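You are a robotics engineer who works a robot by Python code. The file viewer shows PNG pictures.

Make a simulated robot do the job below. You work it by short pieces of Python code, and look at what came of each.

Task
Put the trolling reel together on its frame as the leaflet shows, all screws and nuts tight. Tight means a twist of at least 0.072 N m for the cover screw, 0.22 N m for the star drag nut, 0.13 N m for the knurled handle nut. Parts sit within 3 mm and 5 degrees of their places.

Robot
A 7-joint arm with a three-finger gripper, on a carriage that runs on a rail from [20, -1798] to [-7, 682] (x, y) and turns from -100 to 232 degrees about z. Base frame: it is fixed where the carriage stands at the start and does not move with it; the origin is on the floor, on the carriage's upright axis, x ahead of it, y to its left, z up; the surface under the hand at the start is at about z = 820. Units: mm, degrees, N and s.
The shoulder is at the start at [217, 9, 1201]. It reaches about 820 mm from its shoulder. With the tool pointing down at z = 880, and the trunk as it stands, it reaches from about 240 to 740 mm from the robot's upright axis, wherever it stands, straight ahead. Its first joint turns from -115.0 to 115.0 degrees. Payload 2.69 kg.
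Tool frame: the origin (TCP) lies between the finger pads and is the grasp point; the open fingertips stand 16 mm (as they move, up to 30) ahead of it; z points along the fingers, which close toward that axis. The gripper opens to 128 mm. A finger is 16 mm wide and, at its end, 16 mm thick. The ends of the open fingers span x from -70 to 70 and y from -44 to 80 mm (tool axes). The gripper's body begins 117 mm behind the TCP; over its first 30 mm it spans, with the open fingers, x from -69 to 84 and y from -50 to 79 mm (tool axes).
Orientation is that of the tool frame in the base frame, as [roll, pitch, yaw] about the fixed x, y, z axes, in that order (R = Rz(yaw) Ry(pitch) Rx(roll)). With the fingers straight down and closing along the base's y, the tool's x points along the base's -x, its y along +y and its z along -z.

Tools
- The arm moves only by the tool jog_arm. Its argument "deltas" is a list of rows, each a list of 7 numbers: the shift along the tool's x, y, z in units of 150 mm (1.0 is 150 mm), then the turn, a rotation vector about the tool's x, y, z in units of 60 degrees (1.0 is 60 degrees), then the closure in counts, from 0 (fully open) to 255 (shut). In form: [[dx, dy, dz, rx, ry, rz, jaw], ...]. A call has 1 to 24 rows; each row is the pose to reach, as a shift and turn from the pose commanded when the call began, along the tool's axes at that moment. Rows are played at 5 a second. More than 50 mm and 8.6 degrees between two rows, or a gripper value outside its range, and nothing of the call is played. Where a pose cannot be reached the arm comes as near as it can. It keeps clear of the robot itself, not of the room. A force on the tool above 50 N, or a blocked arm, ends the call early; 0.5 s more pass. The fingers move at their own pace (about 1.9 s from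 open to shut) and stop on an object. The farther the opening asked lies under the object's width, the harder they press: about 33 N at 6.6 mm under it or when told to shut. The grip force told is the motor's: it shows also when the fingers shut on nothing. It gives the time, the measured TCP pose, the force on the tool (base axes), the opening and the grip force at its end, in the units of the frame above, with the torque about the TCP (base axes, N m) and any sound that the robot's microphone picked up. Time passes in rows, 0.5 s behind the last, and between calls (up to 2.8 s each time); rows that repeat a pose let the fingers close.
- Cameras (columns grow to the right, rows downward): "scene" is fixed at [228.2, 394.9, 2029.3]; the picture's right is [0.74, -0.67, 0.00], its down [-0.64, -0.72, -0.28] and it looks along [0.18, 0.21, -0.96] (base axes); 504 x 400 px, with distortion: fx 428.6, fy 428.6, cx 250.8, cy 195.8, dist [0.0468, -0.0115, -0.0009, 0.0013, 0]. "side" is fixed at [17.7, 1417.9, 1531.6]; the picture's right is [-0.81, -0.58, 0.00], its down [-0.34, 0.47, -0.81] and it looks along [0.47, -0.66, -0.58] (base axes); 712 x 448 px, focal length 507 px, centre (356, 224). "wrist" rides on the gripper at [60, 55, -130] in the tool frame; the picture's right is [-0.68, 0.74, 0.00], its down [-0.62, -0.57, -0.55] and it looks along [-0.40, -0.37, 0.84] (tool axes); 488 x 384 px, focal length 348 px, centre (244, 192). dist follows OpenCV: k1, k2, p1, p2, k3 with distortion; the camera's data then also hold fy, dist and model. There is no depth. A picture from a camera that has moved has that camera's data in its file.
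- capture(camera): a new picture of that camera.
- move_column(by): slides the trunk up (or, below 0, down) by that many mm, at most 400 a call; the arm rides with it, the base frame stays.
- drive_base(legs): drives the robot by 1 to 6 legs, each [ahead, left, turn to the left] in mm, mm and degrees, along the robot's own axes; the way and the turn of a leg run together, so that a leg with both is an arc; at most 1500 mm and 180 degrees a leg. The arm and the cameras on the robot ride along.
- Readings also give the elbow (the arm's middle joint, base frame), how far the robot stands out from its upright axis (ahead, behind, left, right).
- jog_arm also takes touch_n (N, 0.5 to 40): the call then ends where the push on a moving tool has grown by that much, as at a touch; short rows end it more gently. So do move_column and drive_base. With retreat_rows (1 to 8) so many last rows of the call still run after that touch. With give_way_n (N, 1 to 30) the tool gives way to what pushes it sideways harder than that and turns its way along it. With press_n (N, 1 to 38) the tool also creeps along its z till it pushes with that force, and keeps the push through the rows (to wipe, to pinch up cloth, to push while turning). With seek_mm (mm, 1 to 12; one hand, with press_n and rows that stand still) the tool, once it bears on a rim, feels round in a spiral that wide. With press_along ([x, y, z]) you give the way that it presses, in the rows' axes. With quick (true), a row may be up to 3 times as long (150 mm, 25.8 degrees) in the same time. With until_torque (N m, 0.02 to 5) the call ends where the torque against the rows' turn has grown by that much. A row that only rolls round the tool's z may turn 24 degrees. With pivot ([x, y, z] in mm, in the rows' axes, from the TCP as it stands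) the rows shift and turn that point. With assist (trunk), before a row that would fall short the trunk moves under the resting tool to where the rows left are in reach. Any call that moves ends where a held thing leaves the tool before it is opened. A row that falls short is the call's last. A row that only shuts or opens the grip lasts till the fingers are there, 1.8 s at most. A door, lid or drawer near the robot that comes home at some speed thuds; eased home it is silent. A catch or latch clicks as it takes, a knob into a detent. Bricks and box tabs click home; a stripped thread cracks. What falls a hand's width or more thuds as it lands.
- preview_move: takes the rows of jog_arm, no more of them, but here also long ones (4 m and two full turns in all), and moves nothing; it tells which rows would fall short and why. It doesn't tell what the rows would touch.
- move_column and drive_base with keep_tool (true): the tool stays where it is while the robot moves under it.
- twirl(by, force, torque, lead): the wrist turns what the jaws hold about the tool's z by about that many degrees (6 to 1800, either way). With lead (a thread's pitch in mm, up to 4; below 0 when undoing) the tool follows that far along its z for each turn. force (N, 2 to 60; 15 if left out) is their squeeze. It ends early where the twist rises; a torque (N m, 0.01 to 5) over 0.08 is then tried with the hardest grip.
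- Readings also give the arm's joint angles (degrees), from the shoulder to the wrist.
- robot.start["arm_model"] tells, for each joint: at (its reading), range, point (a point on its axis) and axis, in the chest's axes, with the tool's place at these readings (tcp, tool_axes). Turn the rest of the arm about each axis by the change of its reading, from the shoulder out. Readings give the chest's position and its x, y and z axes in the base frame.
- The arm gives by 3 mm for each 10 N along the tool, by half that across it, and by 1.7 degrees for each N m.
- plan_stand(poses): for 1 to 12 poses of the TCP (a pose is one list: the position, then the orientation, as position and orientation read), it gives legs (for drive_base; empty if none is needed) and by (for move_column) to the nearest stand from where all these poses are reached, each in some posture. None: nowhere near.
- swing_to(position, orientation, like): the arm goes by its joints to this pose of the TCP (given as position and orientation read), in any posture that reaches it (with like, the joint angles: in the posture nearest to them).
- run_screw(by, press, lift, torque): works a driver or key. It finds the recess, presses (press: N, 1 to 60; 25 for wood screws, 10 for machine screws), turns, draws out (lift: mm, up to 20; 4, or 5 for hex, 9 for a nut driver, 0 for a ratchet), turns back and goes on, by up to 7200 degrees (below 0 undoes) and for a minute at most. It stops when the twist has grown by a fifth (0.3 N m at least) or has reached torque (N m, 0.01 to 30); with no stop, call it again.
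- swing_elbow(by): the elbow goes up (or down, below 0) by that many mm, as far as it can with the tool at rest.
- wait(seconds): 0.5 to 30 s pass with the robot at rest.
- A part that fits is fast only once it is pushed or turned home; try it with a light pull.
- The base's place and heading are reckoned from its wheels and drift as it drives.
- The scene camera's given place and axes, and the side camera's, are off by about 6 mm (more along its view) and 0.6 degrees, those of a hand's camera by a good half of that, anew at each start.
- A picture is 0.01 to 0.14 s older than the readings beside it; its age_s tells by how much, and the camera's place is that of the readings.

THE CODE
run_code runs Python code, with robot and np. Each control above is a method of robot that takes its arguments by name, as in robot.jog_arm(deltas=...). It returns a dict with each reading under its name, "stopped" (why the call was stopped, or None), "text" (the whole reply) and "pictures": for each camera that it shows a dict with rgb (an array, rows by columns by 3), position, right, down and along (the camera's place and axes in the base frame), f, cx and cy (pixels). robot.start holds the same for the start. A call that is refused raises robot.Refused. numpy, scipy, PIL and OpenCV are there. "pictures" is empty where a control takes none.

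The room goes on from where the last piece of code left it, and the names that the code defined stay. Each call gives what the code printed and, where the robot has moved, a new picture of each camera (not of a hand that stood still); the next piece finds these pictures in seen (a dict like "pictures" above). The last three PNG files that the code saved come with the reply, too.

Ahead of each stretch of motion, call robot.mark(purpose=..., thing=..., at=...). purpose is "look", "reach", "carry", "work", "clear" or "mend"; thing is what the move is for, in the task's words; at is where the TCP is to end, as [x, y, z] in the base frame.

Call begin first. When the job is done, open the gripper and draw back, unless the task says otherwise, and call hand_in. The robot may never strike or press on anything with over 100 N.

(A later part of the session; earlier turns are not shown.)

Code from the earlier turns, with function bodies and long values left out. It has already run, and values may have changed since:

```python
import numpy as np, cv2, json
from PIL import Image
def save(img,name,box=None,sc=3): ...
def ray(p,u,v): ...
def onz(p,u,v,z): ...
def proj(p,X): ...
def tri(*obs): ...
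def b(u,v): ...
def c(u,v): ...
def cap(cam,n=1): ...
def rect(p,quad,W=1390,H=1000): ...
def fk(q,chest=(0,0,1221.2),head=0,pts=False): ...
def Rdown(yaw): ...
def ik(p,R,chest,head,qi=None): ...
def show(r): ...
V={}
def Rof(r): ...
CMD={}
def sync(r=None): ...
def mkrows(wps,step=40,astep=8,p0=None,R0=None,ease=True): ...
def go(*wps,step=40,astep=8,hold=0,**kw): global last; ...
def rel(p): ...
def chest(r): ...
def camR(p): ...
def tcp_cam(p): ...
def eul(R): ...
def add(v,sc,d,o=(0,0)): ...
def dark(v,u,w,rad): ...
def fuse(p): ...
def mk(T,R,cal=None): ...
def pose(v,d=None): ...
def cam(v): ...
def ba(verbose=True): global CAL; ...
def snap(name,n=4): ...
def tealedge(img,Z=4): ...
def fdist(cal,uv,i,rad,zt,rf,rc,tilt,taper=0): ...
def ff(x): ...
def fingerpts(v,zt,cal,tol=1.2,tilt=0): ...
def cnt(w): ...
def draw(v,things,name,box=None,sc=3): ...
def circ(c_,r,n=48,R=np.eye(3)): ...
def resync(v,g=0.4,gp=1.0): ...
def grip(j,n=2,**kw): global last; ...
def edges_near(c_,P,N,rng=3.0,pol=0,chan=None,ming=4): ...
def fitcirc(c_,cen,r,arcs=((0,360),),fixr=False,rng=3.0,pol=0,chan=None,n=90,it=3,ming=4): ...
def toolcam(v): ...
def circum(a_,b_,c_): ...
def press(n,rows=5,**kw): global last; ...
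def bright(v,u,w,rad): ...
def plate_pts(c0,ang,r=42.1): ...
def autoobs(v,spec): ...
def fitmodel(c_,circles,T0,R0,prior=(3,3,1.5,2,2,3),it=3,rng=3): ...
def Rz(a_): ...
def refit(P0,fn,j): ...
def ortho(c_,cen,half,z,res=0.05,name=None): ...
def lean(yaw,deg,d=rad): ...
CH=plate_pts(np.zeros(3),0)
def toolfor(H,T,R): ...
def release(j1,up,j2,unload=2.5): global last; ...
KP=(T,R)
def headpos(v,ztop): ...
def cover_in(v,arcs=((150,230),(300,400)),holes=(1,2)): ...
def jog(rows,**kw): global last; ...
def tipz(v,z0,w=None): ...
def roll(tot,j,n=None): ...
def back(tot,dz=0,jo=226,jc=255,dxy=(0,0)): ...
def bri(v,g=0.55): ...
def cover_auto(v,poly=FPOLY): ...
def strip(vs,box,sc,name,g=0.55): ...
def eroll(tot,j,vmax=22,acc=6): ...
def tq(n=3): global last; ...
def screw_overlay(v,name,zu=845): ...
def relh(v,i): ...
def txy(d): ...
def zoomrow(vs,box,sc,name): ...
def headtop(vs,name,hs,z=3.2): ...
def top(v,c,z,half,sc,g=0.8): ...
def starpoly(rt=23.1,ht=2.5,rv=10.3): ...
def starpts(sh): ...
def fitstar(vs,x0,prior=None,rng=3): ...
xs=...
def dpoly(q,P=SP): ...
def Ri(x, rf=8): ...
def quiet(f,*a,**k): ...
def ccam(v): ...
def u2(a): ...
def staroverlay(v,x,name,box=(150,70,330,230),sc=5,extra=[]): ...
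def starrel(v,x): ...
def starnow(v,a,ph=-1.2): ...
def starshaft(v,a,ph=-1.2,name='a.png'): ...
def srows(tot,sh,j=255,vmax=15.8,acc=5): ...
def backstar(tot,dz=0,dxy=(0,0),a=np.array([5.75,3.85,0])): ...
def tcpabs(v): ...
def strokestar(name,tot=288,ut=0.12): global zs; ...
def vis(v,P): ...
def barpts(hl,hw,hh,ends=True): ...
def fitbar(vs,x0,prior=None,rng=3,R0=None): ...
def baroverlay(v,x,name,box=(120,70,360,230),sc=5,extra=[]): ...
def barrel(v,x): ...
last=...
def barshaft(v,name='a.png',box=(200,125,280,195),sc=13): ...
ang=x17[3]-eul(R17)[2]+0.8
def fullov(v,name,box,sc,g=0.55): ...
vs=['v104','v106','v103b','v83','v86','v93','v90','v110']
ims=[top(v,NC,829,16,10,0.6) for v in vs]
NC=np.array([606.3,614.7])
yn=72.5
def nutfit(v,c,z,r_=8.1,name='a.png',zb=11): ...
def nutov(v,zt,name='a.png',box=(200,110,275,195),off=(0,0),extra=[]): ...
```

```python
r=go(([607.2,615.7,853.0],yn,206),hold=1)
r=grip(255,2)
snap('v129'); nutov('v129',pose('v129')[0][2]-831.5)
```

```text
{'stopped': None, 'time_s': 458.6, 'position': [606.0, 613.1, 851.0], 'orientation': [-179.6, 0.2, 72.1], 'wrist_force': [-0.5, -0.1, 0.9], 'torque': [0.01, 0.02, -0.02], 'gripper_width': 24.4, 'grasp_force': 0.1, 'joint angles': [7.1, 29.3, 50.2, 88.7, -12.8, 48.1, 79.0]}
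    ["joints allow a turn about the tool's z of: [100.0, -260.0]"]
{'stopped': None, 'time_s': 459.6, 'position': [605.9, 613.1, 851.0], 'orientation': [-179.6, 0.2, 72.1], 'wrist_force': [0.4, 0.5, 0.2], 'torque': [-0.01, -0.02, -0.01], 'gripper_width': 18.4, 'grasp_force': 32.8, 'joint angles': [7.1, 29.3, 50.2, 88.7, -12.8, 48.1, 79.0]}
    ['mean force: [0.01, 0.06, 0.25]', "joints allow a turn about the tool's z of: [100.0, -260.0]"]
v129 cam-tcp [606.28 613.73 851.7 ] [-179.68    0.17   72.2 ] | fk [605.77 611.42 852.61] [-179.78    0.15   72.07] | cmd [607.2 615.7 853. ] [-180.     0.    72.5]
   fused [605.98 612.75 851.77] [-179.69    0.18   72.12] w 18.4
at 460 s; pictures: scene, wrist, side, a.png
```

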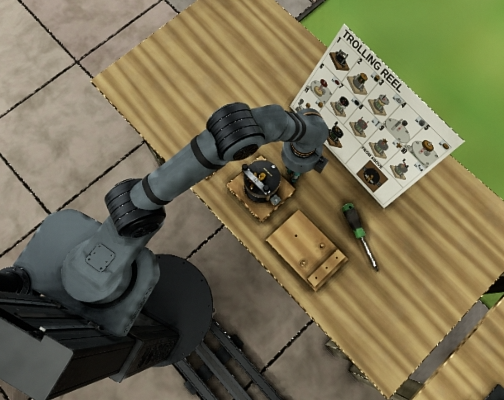

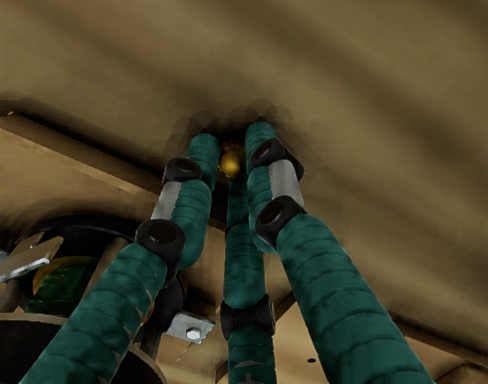

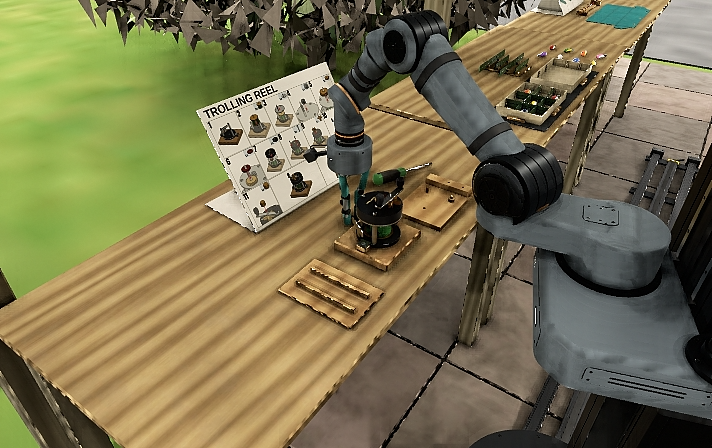

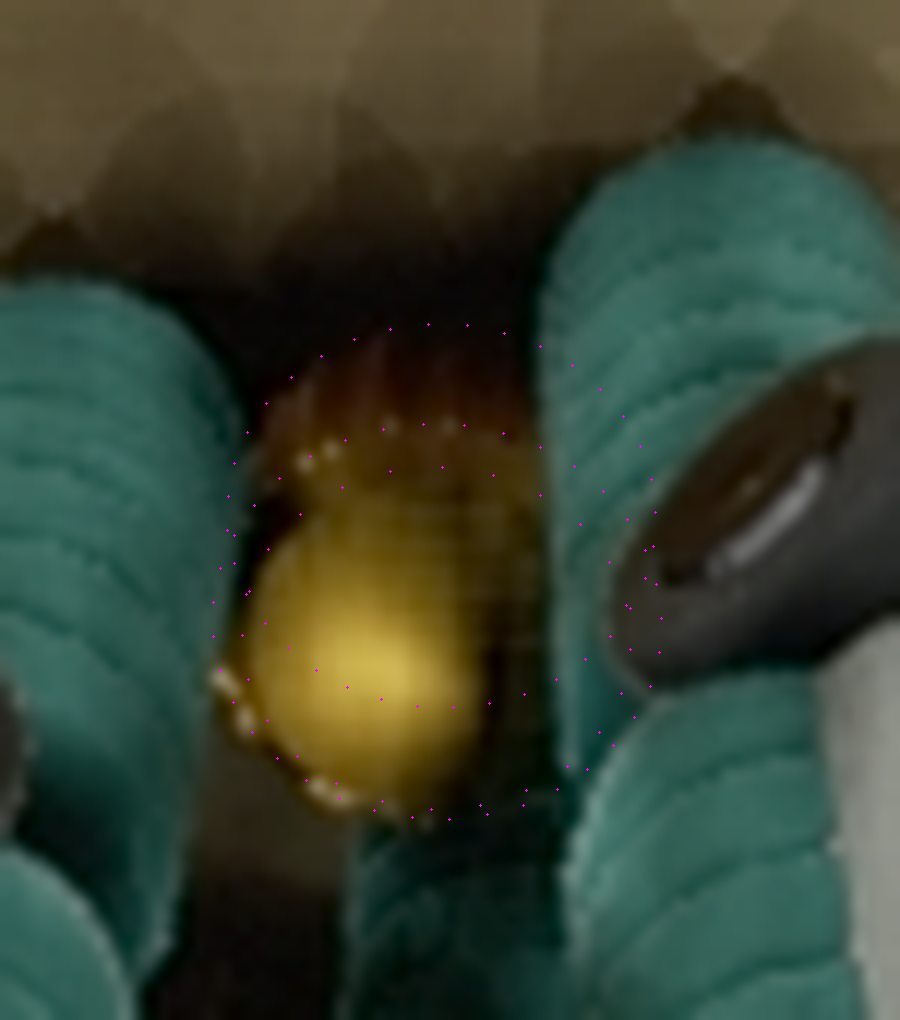

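```python
S1=np.array([478.35,647.05]); yk=150
robot.mark(purpose='carry',thing='knurled handle nut',at=[*S1,989])
r=go(([607,615.7,872],yn),([600,620,975],yn+20),([550,640,1020],yn+48),([486,647,1020],yk-2),([*S1,1010],yk),([*S1,1003],yk),([*S1,1000],yk),step=30,hold=1)
snap('v130')
def nutshaft(v,name='a.png'):
    Th,Rh=pose(v); h=Th+Rh@[0,0,31.2]; T,R=cover_auto(v); sh=T+R@KP[1].T@(np.array([*S1,928.03])-KP[0])
    print('  shaft - nut',(sh-h).round(2),'nut bottom abs',(928.03-(sh-h)[2]).round(2))
    if name:
        c_=ccam(v); c_['rgb']=255*(np.clip(c_['rgb'],0,255)/255)**0.6; L,_,_=starpts(xs[4:]); Lb,_,_=barpts(46.5,6.9,3.05)
        th=[circ(KP[0],49.65,120),circ([504.9,647.1,938.7],7.3,24),np.array([*S1,948.65])+L@Rz(ang).T,np.array([*S1,954.4])+Lb@Rz(90.8).T]+[circ(KP[0]+KP[1]@CH[i]+[0,0,3.2],3.6,16) for i in (1,2,3)]
        draw(c_,th,name,(150,20,390,230),5)
    return sh-h
d=nutshaft('v130')
```

```text
{'stopped': None, 'time_s': 462.6, 'position': [478.8, 645.8, 1000.9], 'orientation': [179.9, -0.4, 149.6], 'wrist_force': [0.1, -0.2, 1.5], 'torque': [0.04, 0.03, -0.02], 'gripper_width': 18.4, 'grasp_force': 32.4, 'joint angles': [15.4, 18.2, 9.3, 121.3, -15.4, 58.1, 1.0]}
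    ["joints allow a turn about the tool's z of: [180.0, -190.0]"]
v130 cam-tcp [ 478.22  646.51 1000.38] [-179.93   -0.27  149.68] | fk [ 477.28  645.93 1000.08] [-180.     -0.34  149.68] | cmd [ 478.35  647.05 1000.  ] [180.   0. 150.]
   fused [ 478.1   646.08 1000.45] [179.99  -0.34 149.65] w 18.4
  fit [-0.55  0.88 -0.48  0.    0.   -0.  ] sd [0.06 0.05 0.18 0.05 0.05 0.2 ] med 0.12
  shaft - nut [ -0.15   1.75 -41.7 ] nut bottom abs 969.73
at 463 s; pictures: scene, wrist, side, a.png
```

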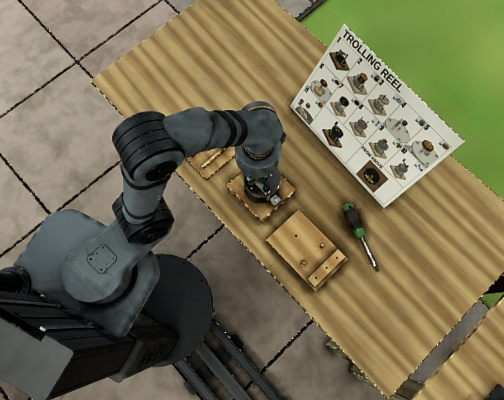

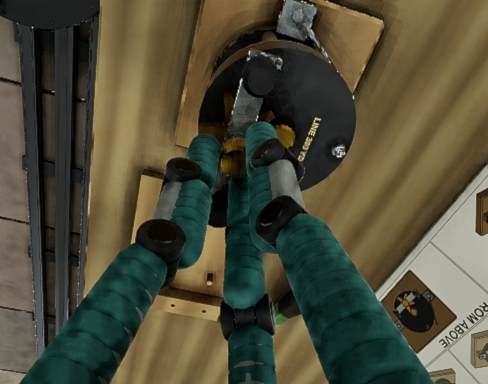

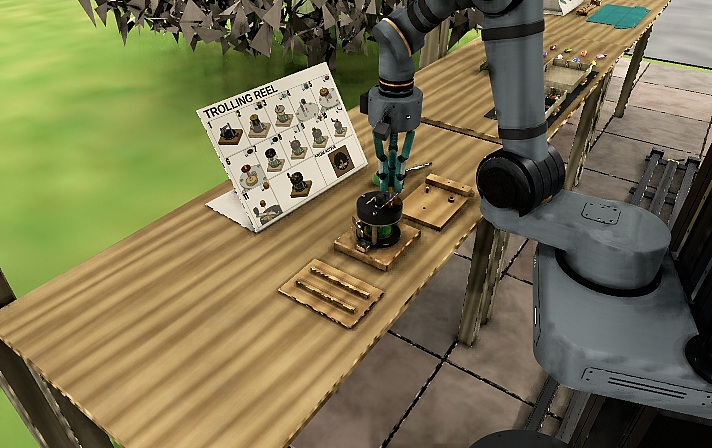

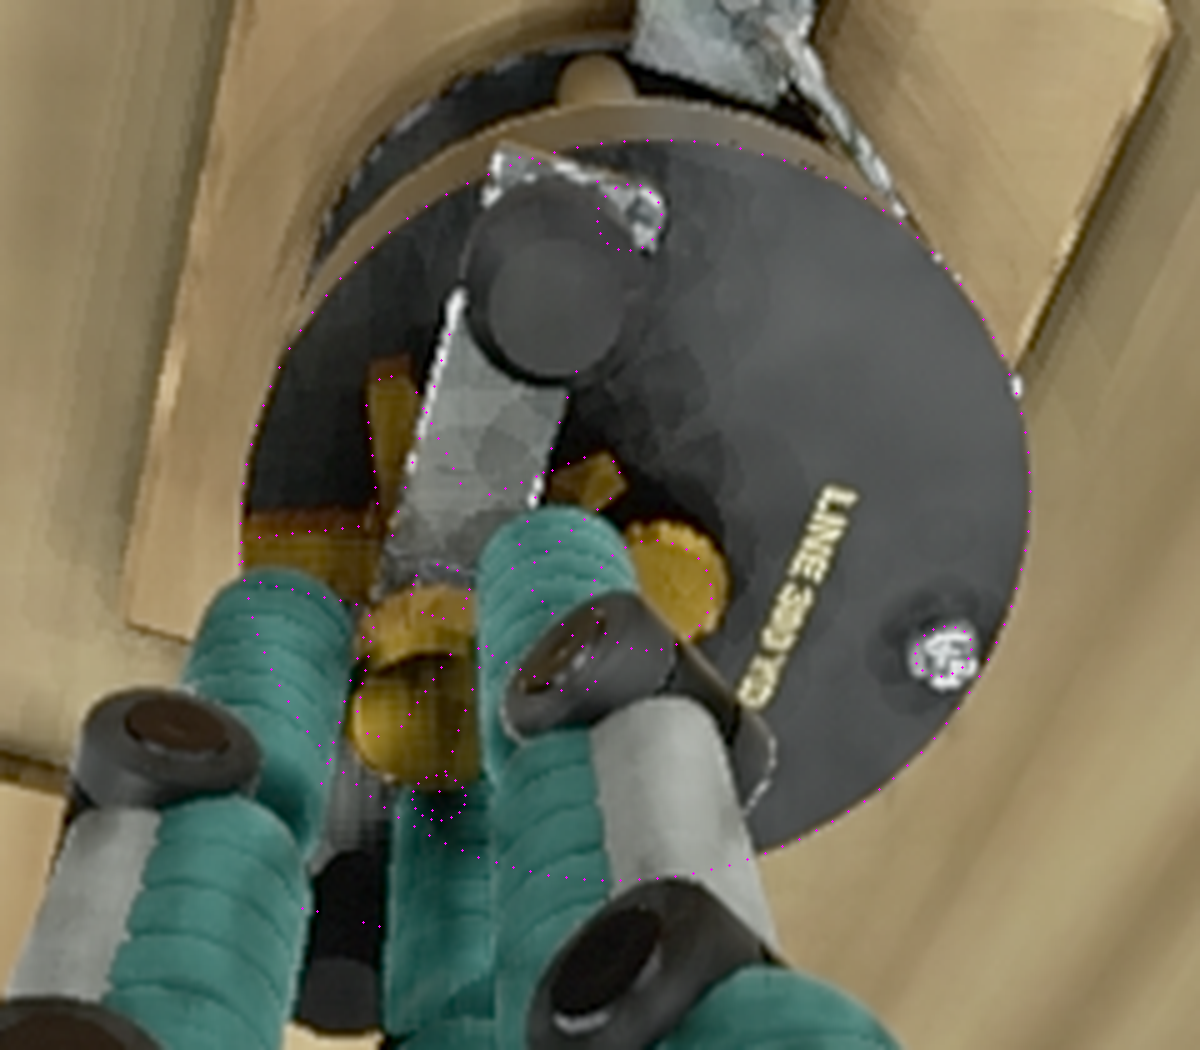

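```python
Hn=np.array([*S1,0])+[-0.1,1.6,0]
r=go((Hn+[0,0,998.5],yk),(Hn+[0,0,995.8],yk),step=1.3,hold=1)
snap('v131'); d=nutshaft('v131',None)
```

```text
{'stopped': None, 'time_s': 464.0, 'position': [478.5, 648.1, 994.4], 'orientation': [-179.9, -0.2, 149.6], 'wrist_force': [-0.4, 0.1, 0.0], 'torque': [0.02, 0.0, -0.04], 'gripper_width': 18.4, 'grasp_force': 32.2, 'joint angles': [15.0, 18.4, 10.0, 121.8, -15.0, 56.5, 1.9]}
    ["joints allow a turn about the tool's z of: [180.0, -190.0]"]
v131 cam-tcp [479.84 647.94 995.82] [-179.86   -0.21  149.53] | fk [478.2  647.34 994.91] [-179.97   -0.19  149.52] | cmd [478.25 648.65 995.8 ] [180.   0. 150.]
   fused [478.85 647.79 995.04] [-179.91   -0.2   149.55] w 18.4
  fit [ 0.11  0.97 -0.68  0.    0.01 -0.  ] sd [0.06 0.05 0.17 0.05 0.05 0.2 ] med 0.12
  shaft - nut [ -0.27   0.21 -36.49] nut bottom abs 964.52
at 464 s; pictures: scene, wrist, side
```

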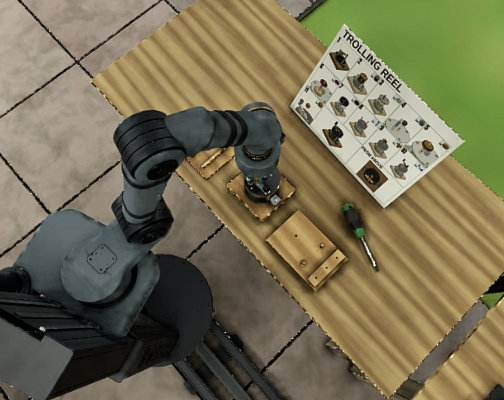

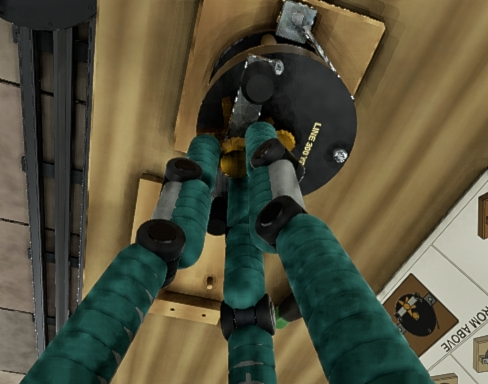

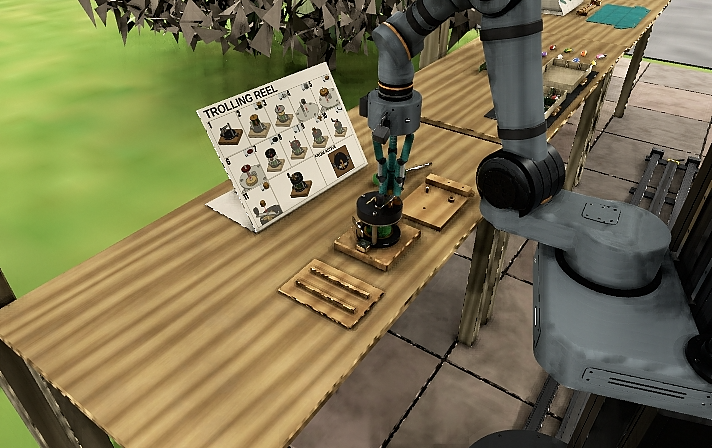

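```python
Hn=Hn+[-0.2,0.1,0]
r=go((Hn+[0,0,995.2],yk),(Hn+[0,0,985],yk),step=1.0,touch_n=2.5)
snap('v132'); d=nutshaft('v132')
```

```text
{'stopped': "stopped in row 7: the force on the tool changed by as much as was asked; the commanded pose now lies on the row's line, as far along as the tool got", 'time_s': 465.9, 'position': [477.6, 647.7, 990.4], 'orientation': [-179.8, -0.3, 149.6], 'wrist_force': [-0.5, -0.9, 1.7], 'torque': [-0.02, 0.01, 0.0], 'gripper_width': 18.4, 'grasp_force': 32.0, 'joint angles': [14.9, 18.6, 10.5, 122.5, -14.7, 55.2, 2.3]}
    ["joints allow a turn about the tool's z of: [180.0, -190.0]", "stopped in row 7: the force on the tool changed by as much as was asked; the commanded pose now lies on the row's line, as far along as the tool got"]
v132 cam-tcp [477.79 647.89 991.49] [-179.87   -0.23  149.58] | fk [477.53 646.23 990.76] [-179.88   -0.28  149.47] | cmd [477.6 647.7 990.4] [-179.8   -0.3  149.6]
   fused [477.64 647.27 990.88] [-179.85   -0.27  149.55] w 18.4
  fit [-0.74  0.2  -0.04  0.    0.   -0.  ] sd [0.06 0.05 0.18 0.05 0.05 0.2 ] med 0.13
  shaft - nut [  0.14  -0.02 -31.69] nut bottom abs 959.72
at 466 s; pictures: scene, wrist, side, a.png
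```

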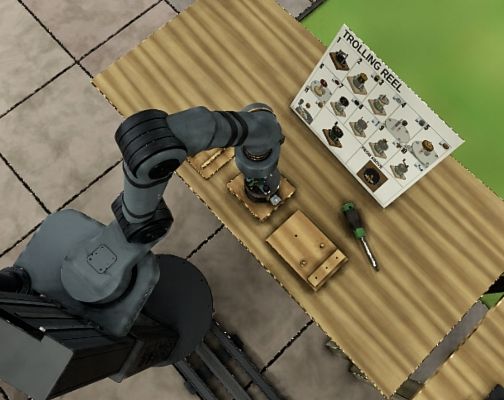

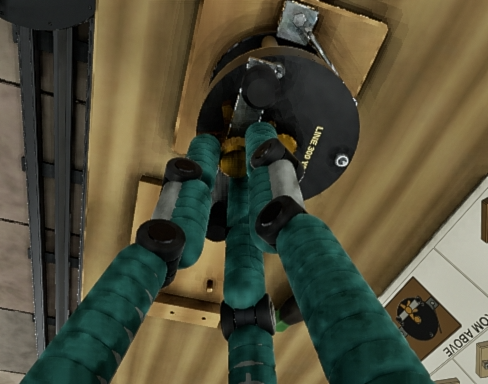

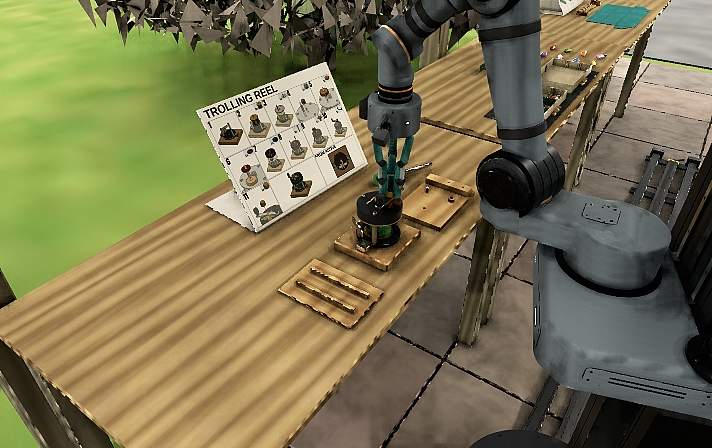

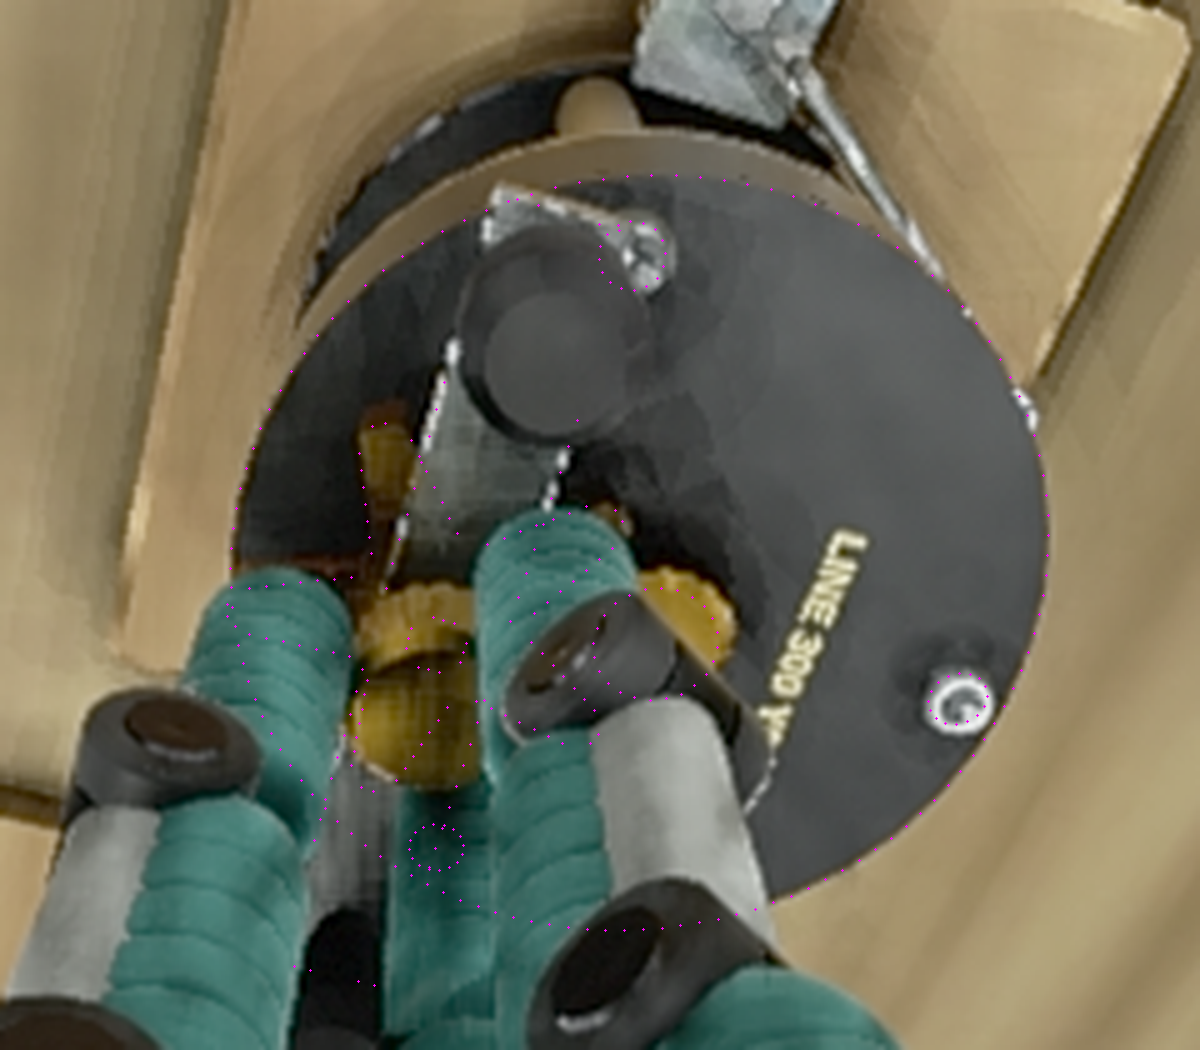

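```python
robot.mark(purpose='work',thing='knurled handle nut',at=[*S1,986])
r=jog([[0,0,0,0,0,0,255]]*3+eroll(170,255,vmax=18,acc=5),press_n=4)
snap('v133'); d=nutshaft('v133',None)
r=jog([[0,0,-1.4/150,0,0,0,255]]+[[0,0,-2.8/150,0,0,0,255]]*3)
snap('v134'); d=nutshaft('v134',None)
```

```text
{'stopped': None, 'time_s': 469.3, 'position': [478.0, 647.5, 990.0], 'orientation': [-179.8, 0.1, -20.2], 'wrist_force': [0.2, 0.8, 4.9], 'torque': [-0.01, 0.09, 0.0], 'gripper_width': 18.4, 'grasp_force': 32.7, 'joint angles': [-8.4, 51.9, 16.8, 113.2, -15.5, 58.6, 160.9]}
    ["joints allow a turn about the tool's z of: [10.0, -360.0]"]
v133 cam-tcp [477.33 648.   990.66] [-179.77    0.12  -20.15] | fk [477.94 646.74 990.03] [-179.86    0.13  -20.3 ] | cmd [478.  647.5 990. ] [-179.8    0.1  -20.2]
   fused [477.76 647.41 990.23] [-179.81    0.12  -20.22] w 18.4
  fit [-0.85  0.25  0.1   0.    0.   -0.  ] sd [0.06 0.06 0.2  0.05 0.05 0.2 ] med 0.12
  shaft - nut [ -0.24  -0.23 -30.9 ] nut bottom abs 958.93
{'stopped': None, 'time_s': 470.2, 'position': [478.0, 647.5, 990.0], 'orientation': [-180.0, 0.1, -20.1], 'wrist_force': [-0.2, 0.1, -3.5], 'torque': [-0.02, 0.01, 0.0], 'gripper_width': 18.4, 'grasp_force': 33.9, 'joint angles': [-8.3, 51.8, 16.6, 113.3, -15.5, 58.7, 160.7]}
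    ['mean force: [-0.22, 0.19, -2.82]', "joints allow a turn about the tool's z of: [10.0, -360.0]"]
v134 cam-tcp [478.86 648.09 990.61] [-179.93    0.13  -20.05] | fk [478.24 646.76 990.59] [-179.83    0.12  -20.15] | cmd [478.  647.5 990. ] [180.    0.1 -20.1]
   fused [478.37 647.45 990.4 ] [-179.92    0.12  -20.1 ] w 18.4
  fit [-0.27  0.29  0.13 -0.    0.   -0.  ] sd [0.06 0.07 0.21 0.05 0.05 0.2 ] med 0.12
  shaft - nut [ -0.25  -0.17 -31.03] nut bottom abs 959.06
at 470 s; pictures: scene, wrist, side
```

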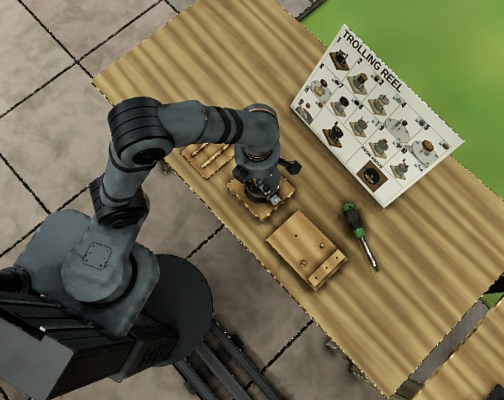

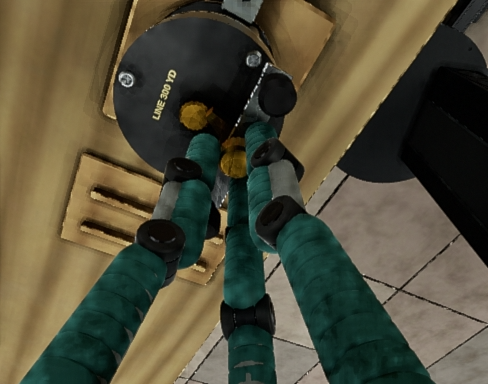

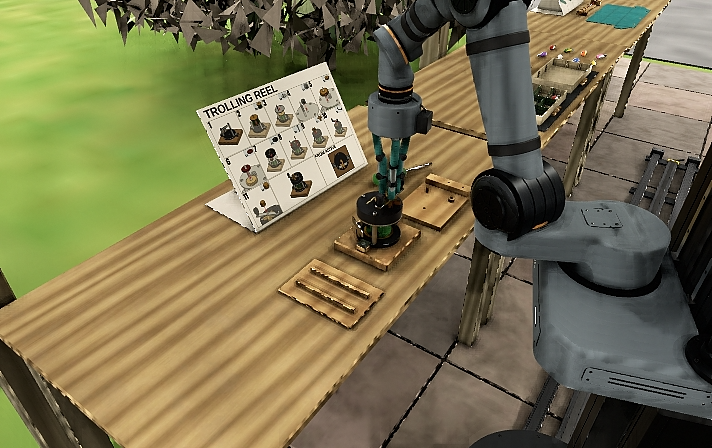

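```python
zn=959.1; totn=170
def cyclenut(k,ut=0.08):
    global zn,totn
    cur=tcpabs(list(V.keys())[-1]); fz=last['wrist_force'][2]
    dz=float(np.clip((cur-0.3*fz)-(zn+31.4),-1.2,1.2))
    back(320,dz,jo=205); snap(f'n{k}a'); za=tcpabs(f'n{k}a'); y0=last['orientation'][2]
    r=jog(srows(320,[0,0,0.7],vmax=22,acc=6),until_torque=ut)
    snap(f'n{k}b'); zb=tcpabs(f'n{k}b'); dy=(y0-last['orientation'][2])%360; totn+=dy; zn-=0.8*dy/360
    print(f'  stroke {k}: tcp {za:.2f}->{zb:.2f} turned {dy:.0f} total {totn:.0f} nut bottom est {zn:.2f}'); return r
for k in range(3):
    r=cyclenut(k)
    if r['stopped']: break
```

```text
{'stopped': None, 'time_s': 475.0, 'position': [478.0, 647.8, 989.9], 'orientation': [179.7, 0.0, -59.9], 'wrist_force': [-0.4, -0.6, 0.1], 'torque': [0.0, -0.03, 0.01], 'gripper_width': 18.7, 'grasp_force': 32.9, 'joint angles': [35.8, -14.3, 10.1, 123.2, -14.9, 54.7, -135.9]}
    ['mean force: [0.17, -0.02, -0.01]', "joints allow a turn about the tool's z of: [330.0, -40.0]"]
n0a cam-tcp [477.52 648.14 989.91] [179.7   -0.2  -59.96] | fk [478.1  646.39 990.35] [179.69  -0.15 -59.95] | cmd [478.  647.8 989.9] [179.7   0.  -59.9]
   fused [477.88 647.44 990.05] [179.7   -0.12 -59.94] w 18.7
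{'stopped': None, 'time_s': 479.3, 'position': [478.2, 646.3, 990.1], 'orientation': [-179.8, 0.4, -20.1], 'wrist_force': [-0.4, 0.4, 0.5], 'torque': [0.03, 0.01, -0.05], 'gripper_width': 18.4, 'grasp_force': 32.6, 'joint angles': [-8.9, 52.5, 17.0, 112.9, -15.5, 58.8, 160.5]}
    ["joints allow a turn about the tool's z of: [10.0, -360.0]"]
n0b cam-tcp [478.45 648.76 989.56] [-179.78    0.33  -20.04] | fk [478.51 647.22 989.88] [-179.81    0.2   -20.1 ] | cmd [478.2 646.3 990.1] [-179.8    0.4  -20.1]
   fused [478.38 647.43 989.85] [-179.79    0.31  -20.08] w 18.4
  stroke 0: tcp 990.12->989.49 turned 320 total 490 nut bottom est 958.39
{'stopped': None, 'time_s': 484.4, 'position': [477.5, 647.4, 991.3], 'orientation': [179.8, 0.1, -60.2], 'wrist_force': [2.5, -0.3, -0.8], 'torque': [-0.01, -0.04, 0.05], 'gripper_width': 18.4, 'grasp_force': 32.8, 'joint angles': [35.4, -13.4, 9.9, 123.1, -14.4, 55.1, -136.7]}
    ['mean force: [1.06, -0.07, -0.05]', "joints allow a turn about the tool's z of: [330.0, -40.0]"]
n1a cam-tcp [478.15 648.14 991.48] [-179.98    0.26  -60.13] | fk [477.35 648.05 991.46] [179.9    0.25 -60.19] | cmd [477.5 647.4 991.3] [179.8   0.1 -60.2]
   fused [477.67 647.86 991.41] [179.91   0.2  -60.17] w 18.4
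{'stopped': None, 'time_s': 488.7, 'position': [477.1, 647.6, 990.6], 'orientation': [-179.7, 0.1, -20.0], 'wrist_force': [0.3, 0.9, 0.2], 'torque': [-0.02, -0.07, -0.05], 'gripper_width': 18.4, 'grasp_force': 32.8, 'joint angles': [-9.3, 53.1, 17.0, 112.7, -15.6, 58.9, 160.4]}
    ["joints allow a turn about the tool's z of: [10.0, -360.0]"]
n1b cam-tcp [478.24 648.64 990.74] [-179.74    0.17  -20.06] | fk [477.34 647.52 990.38] [-179.87    0.08  -20.19] | cmd [477.1 647.6 990.6] [-179.7    0.1  -20. ]
   fused [477.56 647.92 990.57] [-179.77    0.12  -20.08] w 18.4
  stroke 1: tcp 991.18->990.35 turned 320 total 810 nut bottom est 957.68
{'stopped': None, 'time_s': 493.8, 'position': [477.7, 647.4, 988.5], 'orientation': [-179.7, 0.1, -60.1], 'wrist_force': [-0.1, 0.9, 0.7], 'torque': [0.05, -0.05, -0.03], 'gripper_width': 18.4, 'grasp_force': 32.5, 'joint angles': [34.9, -12.6, 9.9, 124.1, -14.0, 53.5, -136.6]}
    ['mean force: [0.25, 0.76, 0.0]', "joints allow a turn about the tool's z of: [330.0, -40.0]"]
n2a cam-tcp [477.52 648.65 989.35] [-179.77    0.13  -60.06] | fk [476.67 648.02 988.08] [-179.84    0.02  -60.06] | cmd [477.7 647.4 988.5] [-179.7    0.1  -60.1]
   fused [477.3  648.02 988.65] [-179.77    0.08  -60.07] w 18.4
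{'stopped': None, 'time_s': 497.7, 'position': [476.5, 648.0, 987.6], 'orientation': [-179.9, 0.2, -20.2], 'wrist_force': [-3.4, 0.8, 0.3], 'torque': [-0.03, -0.03, 0.02], 'gripper_width': 18.4, 'grasp_force': 32.9, 'joint angles': [-9.7, 53.5, 17.6, 112.6, -15.6, 58.6, 160.4]}
    ["joints allow a turn about the tool's z of: [10.0, -360.0]"]
n2b cam-tcp [477.31 647.94 987.3 ] [-179.76    0.26  -20.04] | fk [476.99 648.22 987.38] [-179.92    0.34  -20.03] | cmd [476.5 648.  987.6] [-179.9    0.2  -20.2]
   fused [476.93 648.05 987.43] [-179.86    0.27  -20.09] w 18.4
  stroke 2: tcp 988.16->987.41 turned 320 total 1130 nut bottom est 956.97
at 498 s; pictures: scene, wrist, side
```

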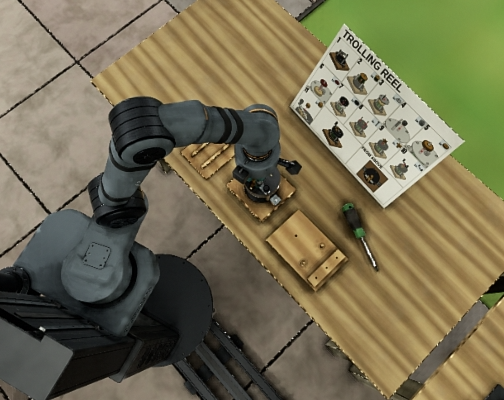

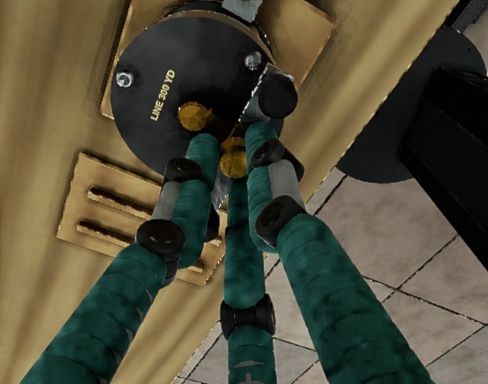

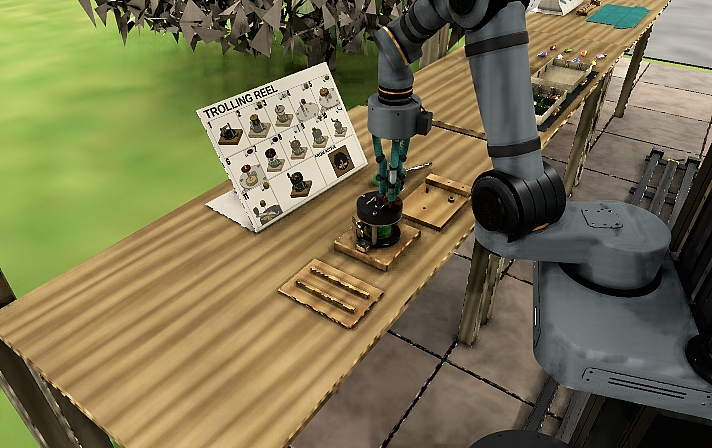

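```python
def cyclenut(k,ut=0.08,vmax=22):
    global zn,totn
    cur=tcpabs(list(V.keys())[-1]); fz=last['wrist_force'][2]
    dz=float(np.clip(0.6*((cur-0.3*fz)-max(zn+31.6,987.4)),-1.0,0.8))
    back(320,dz,jo=205); snap(f'n{k}a'); za=tcpabs(f'n{k}a'); y0=last['orientation'][2]
    r=jog(srows(320,[0,0,0.7],vmax=vmax,acc=6),until_torque=ut)
    snap(f'n{k}b'); zb=tcpabs(f'n{k}b'); dy=(y0-last['orientation'][2])%360; totn+=dy; zn-=0.8*dy/360
    print(f'  stroke {k}: tcp {za:.2f}->{zb:.2f} turned {dy:.0f} total {totn:.0f} nut bottom est {zn:.2f}'); return r
for k in range(3,7):
    r=cyclenut(k,vmax=18)
    if r['stopped']: break
vv=list(V.keys())[-1]; nutov(vv,tcpabs(vv)-(zn+11))
```

```text
{'stopped': None, 'time_s': 502.5, 'position': [476.5, 647.8, 987.6], 'orientation': [-180.0, 0.2, -60.2], 'wrist_force': [-1.1, 0.9, -0.1], 'torque': [0.01, 0.04, 0.01], 'gripper_width': 18.4, 'grasp_force': 33.5, 'joint angles': [34.6, -12.0, 10.3, 123.8, -13.9, 53.7, -137.0]}
    ['mean force: [-0.75, 0.85, -0.1]', "joints allow a turn about the tool's z of: [330.0, -40.0]"]
n3a cam-tcp [477.5  648.11 987.91] [-179.98    0.27  -60.03] | fk [478.23 647.81 987.06] [180.     0.26 -60.13] | cmd [476.5 647.8 987.6] [180.    0.2 -60.2]
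   fused [477.41 647.91 987.52] [-179.99    0.24  -60.12] w 18.4
{'stopped': 'stopped in row 20: the torque grew by the amount asked; the commanded pose is now the measured one', 'time_s': 506.8, 'position': [477.4, 646.4, 988.3], 'orientation': [179.8, 0.5, -4.5], 'wrist_force': [-0.6, -0.5, -0.8], 'torque': [-0.05, 0.04, -0.04], 'gripper_width': 18.4, 'grasp_force': 33.0, 'joint angles': [-8.3, 51.5, 17.2, 113.4, -15.8, 58.1, 145.9]}
    ["joints allow a turn about the tool's z of: [30.0, -340.0]", 'stopped in row 20: the torque grew by the amount asked; the commanded pose is now the measured one']
n3b cam-tcp [477.2  647.79 986.36] [179.85   0.48  -4.41] | fk [478.54 647.31 986.82] [179.9    0.37  -4.56] | cmd [477.4 646.4 988.3] [179.8   0.5  -4.5]
   fused [477.72 647.17 987.16] [179.85   0.45  -4.49] w 18.4
  stroke 3: tcp 987.39->986.90 turned 304 total 1434 nut bottom est 956.29
at 507 s; pictures: scene, wrist, side, a.png
```

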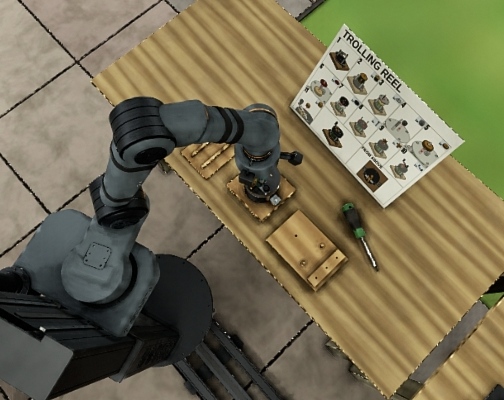

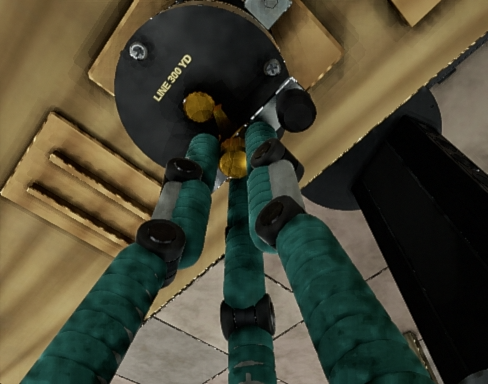

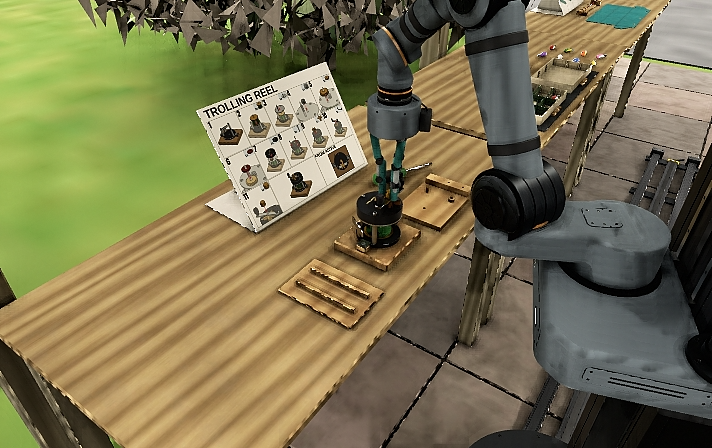

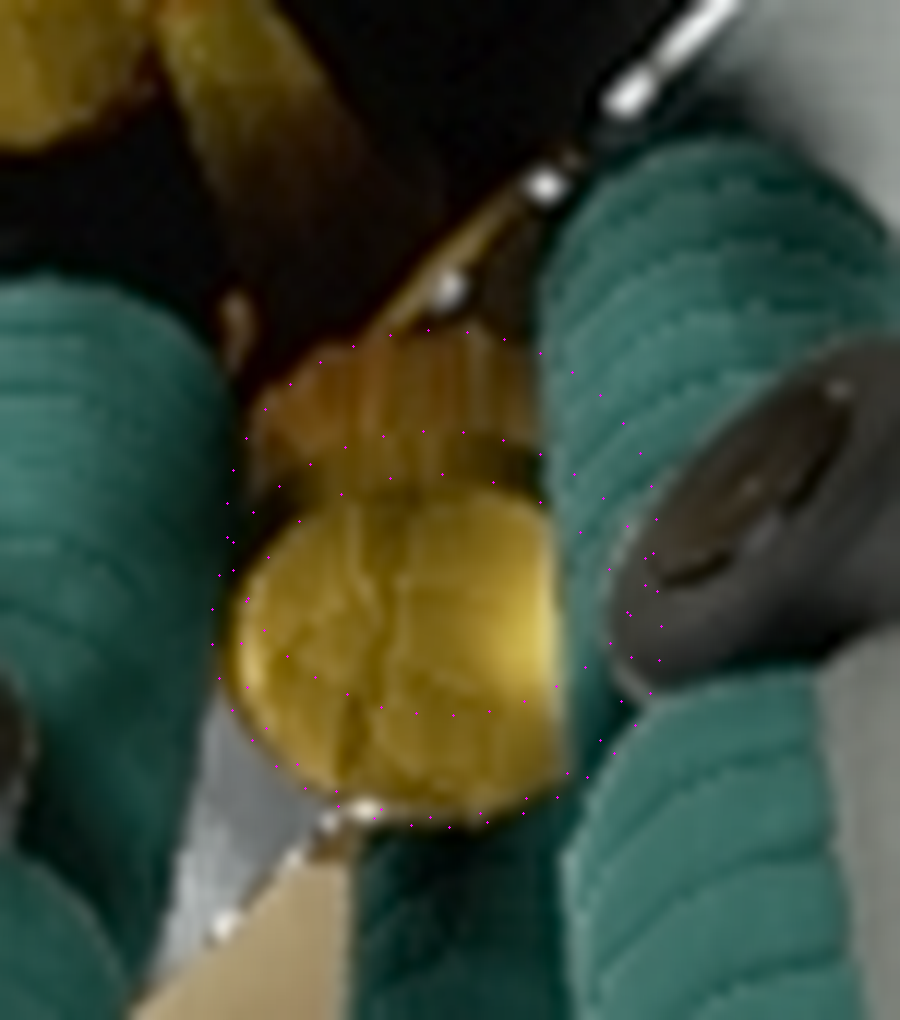

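```python
t0=tq(3); ut=0.18-min(t0,0); y0=last['orientation'][2]
r=jog([[0,0,0,0,0,a_/60,255] for a_ in np.cumsum([0.5,0.8]+[1.1]*22)],until_torque=float(ut))
print(ut,y0-last['orientation'][2]); print(r['text'][-200:])
snap('n4')
```

```text
tz [-0.05, 0.01, -0.02] yaw -4.4 w 18.4
{'stopped': 'stopped in row 17: the torque grew by the amount asked; the commanded pose is now the measured one', 'time_s': 515.2, 'position': [477.4, 646.5, 988.2], 'orientation': [179.9, 0.5, -21.2], 'wrist_force': [0.9, -0.1, -0.1], 'torque': [0.04, 0.0, -0.01], 'gripper_width': 18.4, 'grasp_force': 33.3, 'joint angles': [-10.1, 53.9, 17.9, 112.2, -15.9, 58.8, 161.7]}
    ["joints allow a turn about the tool's z of: [10.0, -360.0]", 'stopped in row 17: the torque grew by the amount asked; the commanded pose is now the measured one']
0.19999999999999998 16.799999999999997
n: [-6.6, 679.0, 1127.8]
chest axes: [[0.9403, 0.3403, 0.0], [-0.3403, 0.9403, 0.0], [0.0, 0.0, 1.0]]
stopped in row 17: the torque grew by the amount asked; the commanded pose is now the measured one
n4 cam-tcp [478.3  649.61 986.94] [179.95   0.56 -21.18] | fk [478.63 647.49 987.  ] [179.89   0.41 -21.25] | cmd [477.4 646.5 988.2] [179.9   0.5 -21.2]
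   fused [478.11 647.87 987.38] [179.91   0.49 -21.21] w 18.4
at 515 s; pictures: scene, wrist, side
```

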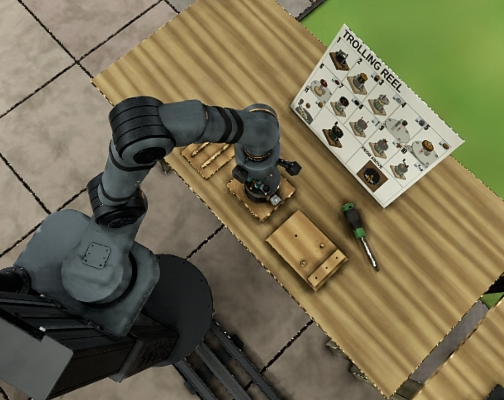

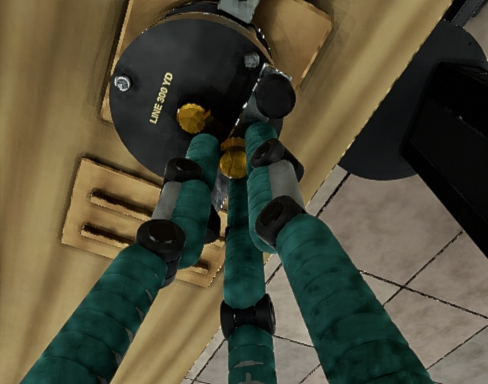

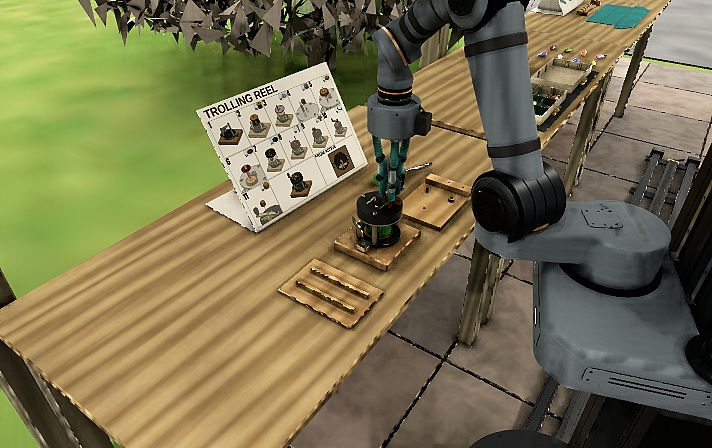

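```python
y0=last['orientation'][2]
r=jog([[0,0,0,0,0,a_/60,255] for a_ in np.cumsum([0.6]+[1.1]*5)],until_torque=0.28)
print(y0-last['orientation'][2]); print(r['text']); tq(1)
snap('n5')
```

```text
{'stopped': None, 'time_s': 517.8, 'position': [477.5, 646.4, 988.2], 'orientation': [179.8, 0.6, -26.7], 'wrist_force': [-2.9, 2.9, -1.1], 'torque': [0.01, 0.0, 0.22], 'gripper_width': 18.4, 'grasp_force': 32.8, 'joint angles': [-10.6, 54.5, 18.4, 111.6, -16.1, 59.3, 166.9]}
    ["joints allow a turn about the tool's z of: [10.0, -360.0]"]
5.5
time_s: 517.8
position: [477.5, 646.4, 988.2]
orientation: [179.8, 0.6, -26.7]
wrist_force: [-2.9, 2.9, -1.1]
torque: [0.01, 0.0, 0.22]
gripper_width: 18.4
grasp_force: 32.8
joint angles: [-10.6, 54.5, 18.4, 111.6, -16.1, 59.3, 166.9]
elbow: [298.1, 727.1, 1387.6]
joints allow a turn about the tool's z of: [10.0, -360.0]
trunk travel left (down, up): [-745.0, 245.0]
robot x, y, heading: [-9.8, 679.8, 20.0]
stands out: [518.0, 1002.0, 252.0, 2577.0]
chest position: [-6.9, 679.2, 1127.8]
chest axes: [[0.9403, 0.3404, 0.0002], [-0.3404, 0.9403, -0.0003], [-0.0003, 0.0002, 1.0]]
tz [0.2] yaw -26.8 w 18.4
n5 cam-tcp [477.93 647.43 986.65] [179.92   0.69 -26.69] | fk [478.21 647.81 986.3 ] [179.8    0.72 -26.87] | cmd [477.5 646.4 988.2] [179.8   0.6 -26.7]
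   fused [477.88 647.21 987.05] [179.84   0.67 -26.79] w 18.4
at 518 s; pictures: scene, wrist, side
```

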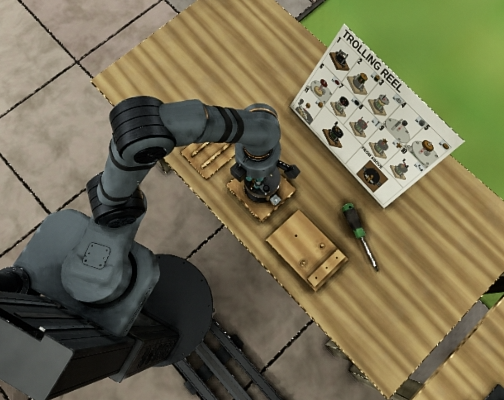

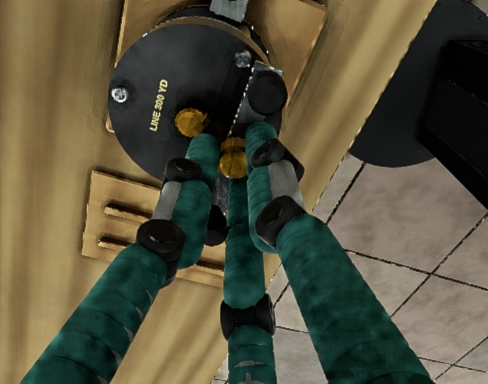

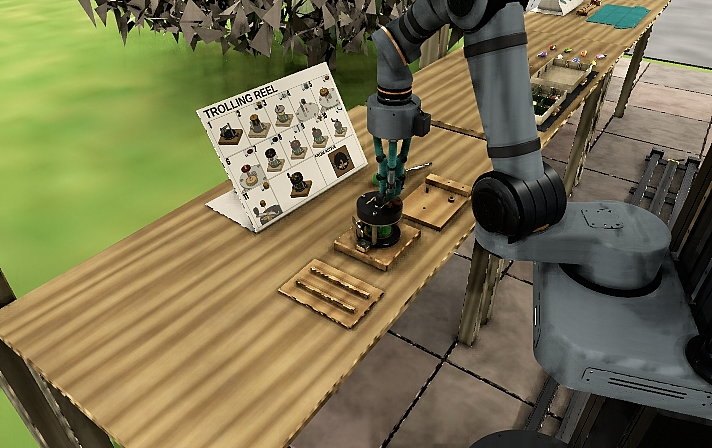

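```python
robot.mark(purpose='clear',thing='trolling reel',at=[440,647,1075])
r=jog([[0,0,0,0,0,0,205],[0,0,-4/150,0,0,0,205],[0,0,-16/150,0,0,0,205],[0,0,-32/150,0,0,0,203]])
y=eul(CMD['R'])[2]
r=go(([476,647,1040],y+6,170),([452,647,1065],y+30,60),([440,647,1075],y+46,0),hold=2)
snap('fin',8)
Image.fromarray((255*(np.clip(V['fin']['rgb'],0,255)/255)**0.7).astype(np.uint8)).resize((976,768),Image.LANCZOS).save('a.png')
import linecache,re
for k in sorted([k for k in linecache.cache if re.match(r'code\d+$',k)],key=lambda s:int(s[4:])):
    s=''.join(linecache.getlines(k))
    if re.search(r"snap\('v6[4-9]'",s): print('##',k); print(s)
```

```text
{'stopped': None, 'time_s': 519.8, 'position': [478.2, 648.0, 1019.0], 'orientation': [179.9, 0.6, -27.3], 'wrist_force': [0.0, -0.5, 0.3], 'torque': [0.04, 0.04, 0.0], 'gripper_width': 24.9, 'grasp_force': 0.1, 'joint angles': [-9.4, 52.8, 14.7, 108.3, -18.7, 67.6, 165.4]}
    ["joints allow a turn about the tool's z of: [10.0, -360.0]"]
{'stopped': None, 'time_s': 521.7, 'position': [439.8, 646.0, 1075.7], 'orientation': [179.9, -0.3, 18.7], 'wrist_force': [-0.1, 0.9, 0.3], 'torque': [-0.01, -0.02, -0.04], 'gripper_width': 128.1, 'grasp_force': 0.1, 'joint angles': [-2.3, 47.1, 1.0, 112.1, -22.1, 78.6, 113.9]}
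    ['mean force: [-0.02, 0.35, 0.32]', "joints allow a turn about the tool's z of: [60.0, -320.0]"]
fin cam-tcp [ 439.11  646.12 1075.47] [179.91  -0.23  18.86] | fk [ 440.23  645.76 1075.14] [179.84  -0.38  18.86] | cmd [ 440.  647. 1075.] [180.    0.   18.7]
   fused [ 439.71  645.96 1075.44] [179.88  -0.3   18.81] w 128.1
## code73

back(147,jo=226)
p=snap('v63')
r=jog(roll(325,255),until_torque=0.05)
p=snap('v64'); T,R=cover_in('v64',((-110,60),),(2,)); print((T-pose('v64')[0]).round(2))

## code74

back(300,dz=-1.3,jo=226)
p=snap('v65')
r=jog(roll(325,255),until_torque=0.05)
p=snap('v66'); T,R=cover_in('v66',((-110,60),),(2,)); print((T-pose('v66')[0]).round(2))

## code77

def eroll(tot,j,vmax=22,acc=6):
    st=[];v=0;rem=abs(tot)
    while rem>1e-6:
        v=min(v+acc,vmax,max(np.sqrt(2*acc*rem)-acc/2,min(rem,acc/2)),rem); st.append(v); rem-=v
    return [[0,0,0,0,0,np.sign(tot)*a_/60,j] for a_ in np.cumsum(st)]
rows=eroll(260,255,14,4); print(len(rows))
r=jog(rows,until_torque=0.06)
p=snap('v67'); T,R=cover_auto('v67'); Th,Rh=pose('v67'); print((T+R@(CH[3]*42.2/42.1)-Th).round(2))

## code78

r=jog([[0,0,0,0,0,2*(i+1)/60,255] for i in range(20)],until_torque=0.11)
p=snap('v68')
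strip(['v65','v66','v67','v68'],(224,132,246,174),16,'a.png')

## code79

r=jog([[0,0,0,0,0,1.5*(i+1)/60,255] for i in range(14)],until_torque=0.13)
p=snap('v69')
at 522 s; pictures: scene, wrist, side, a.png
```

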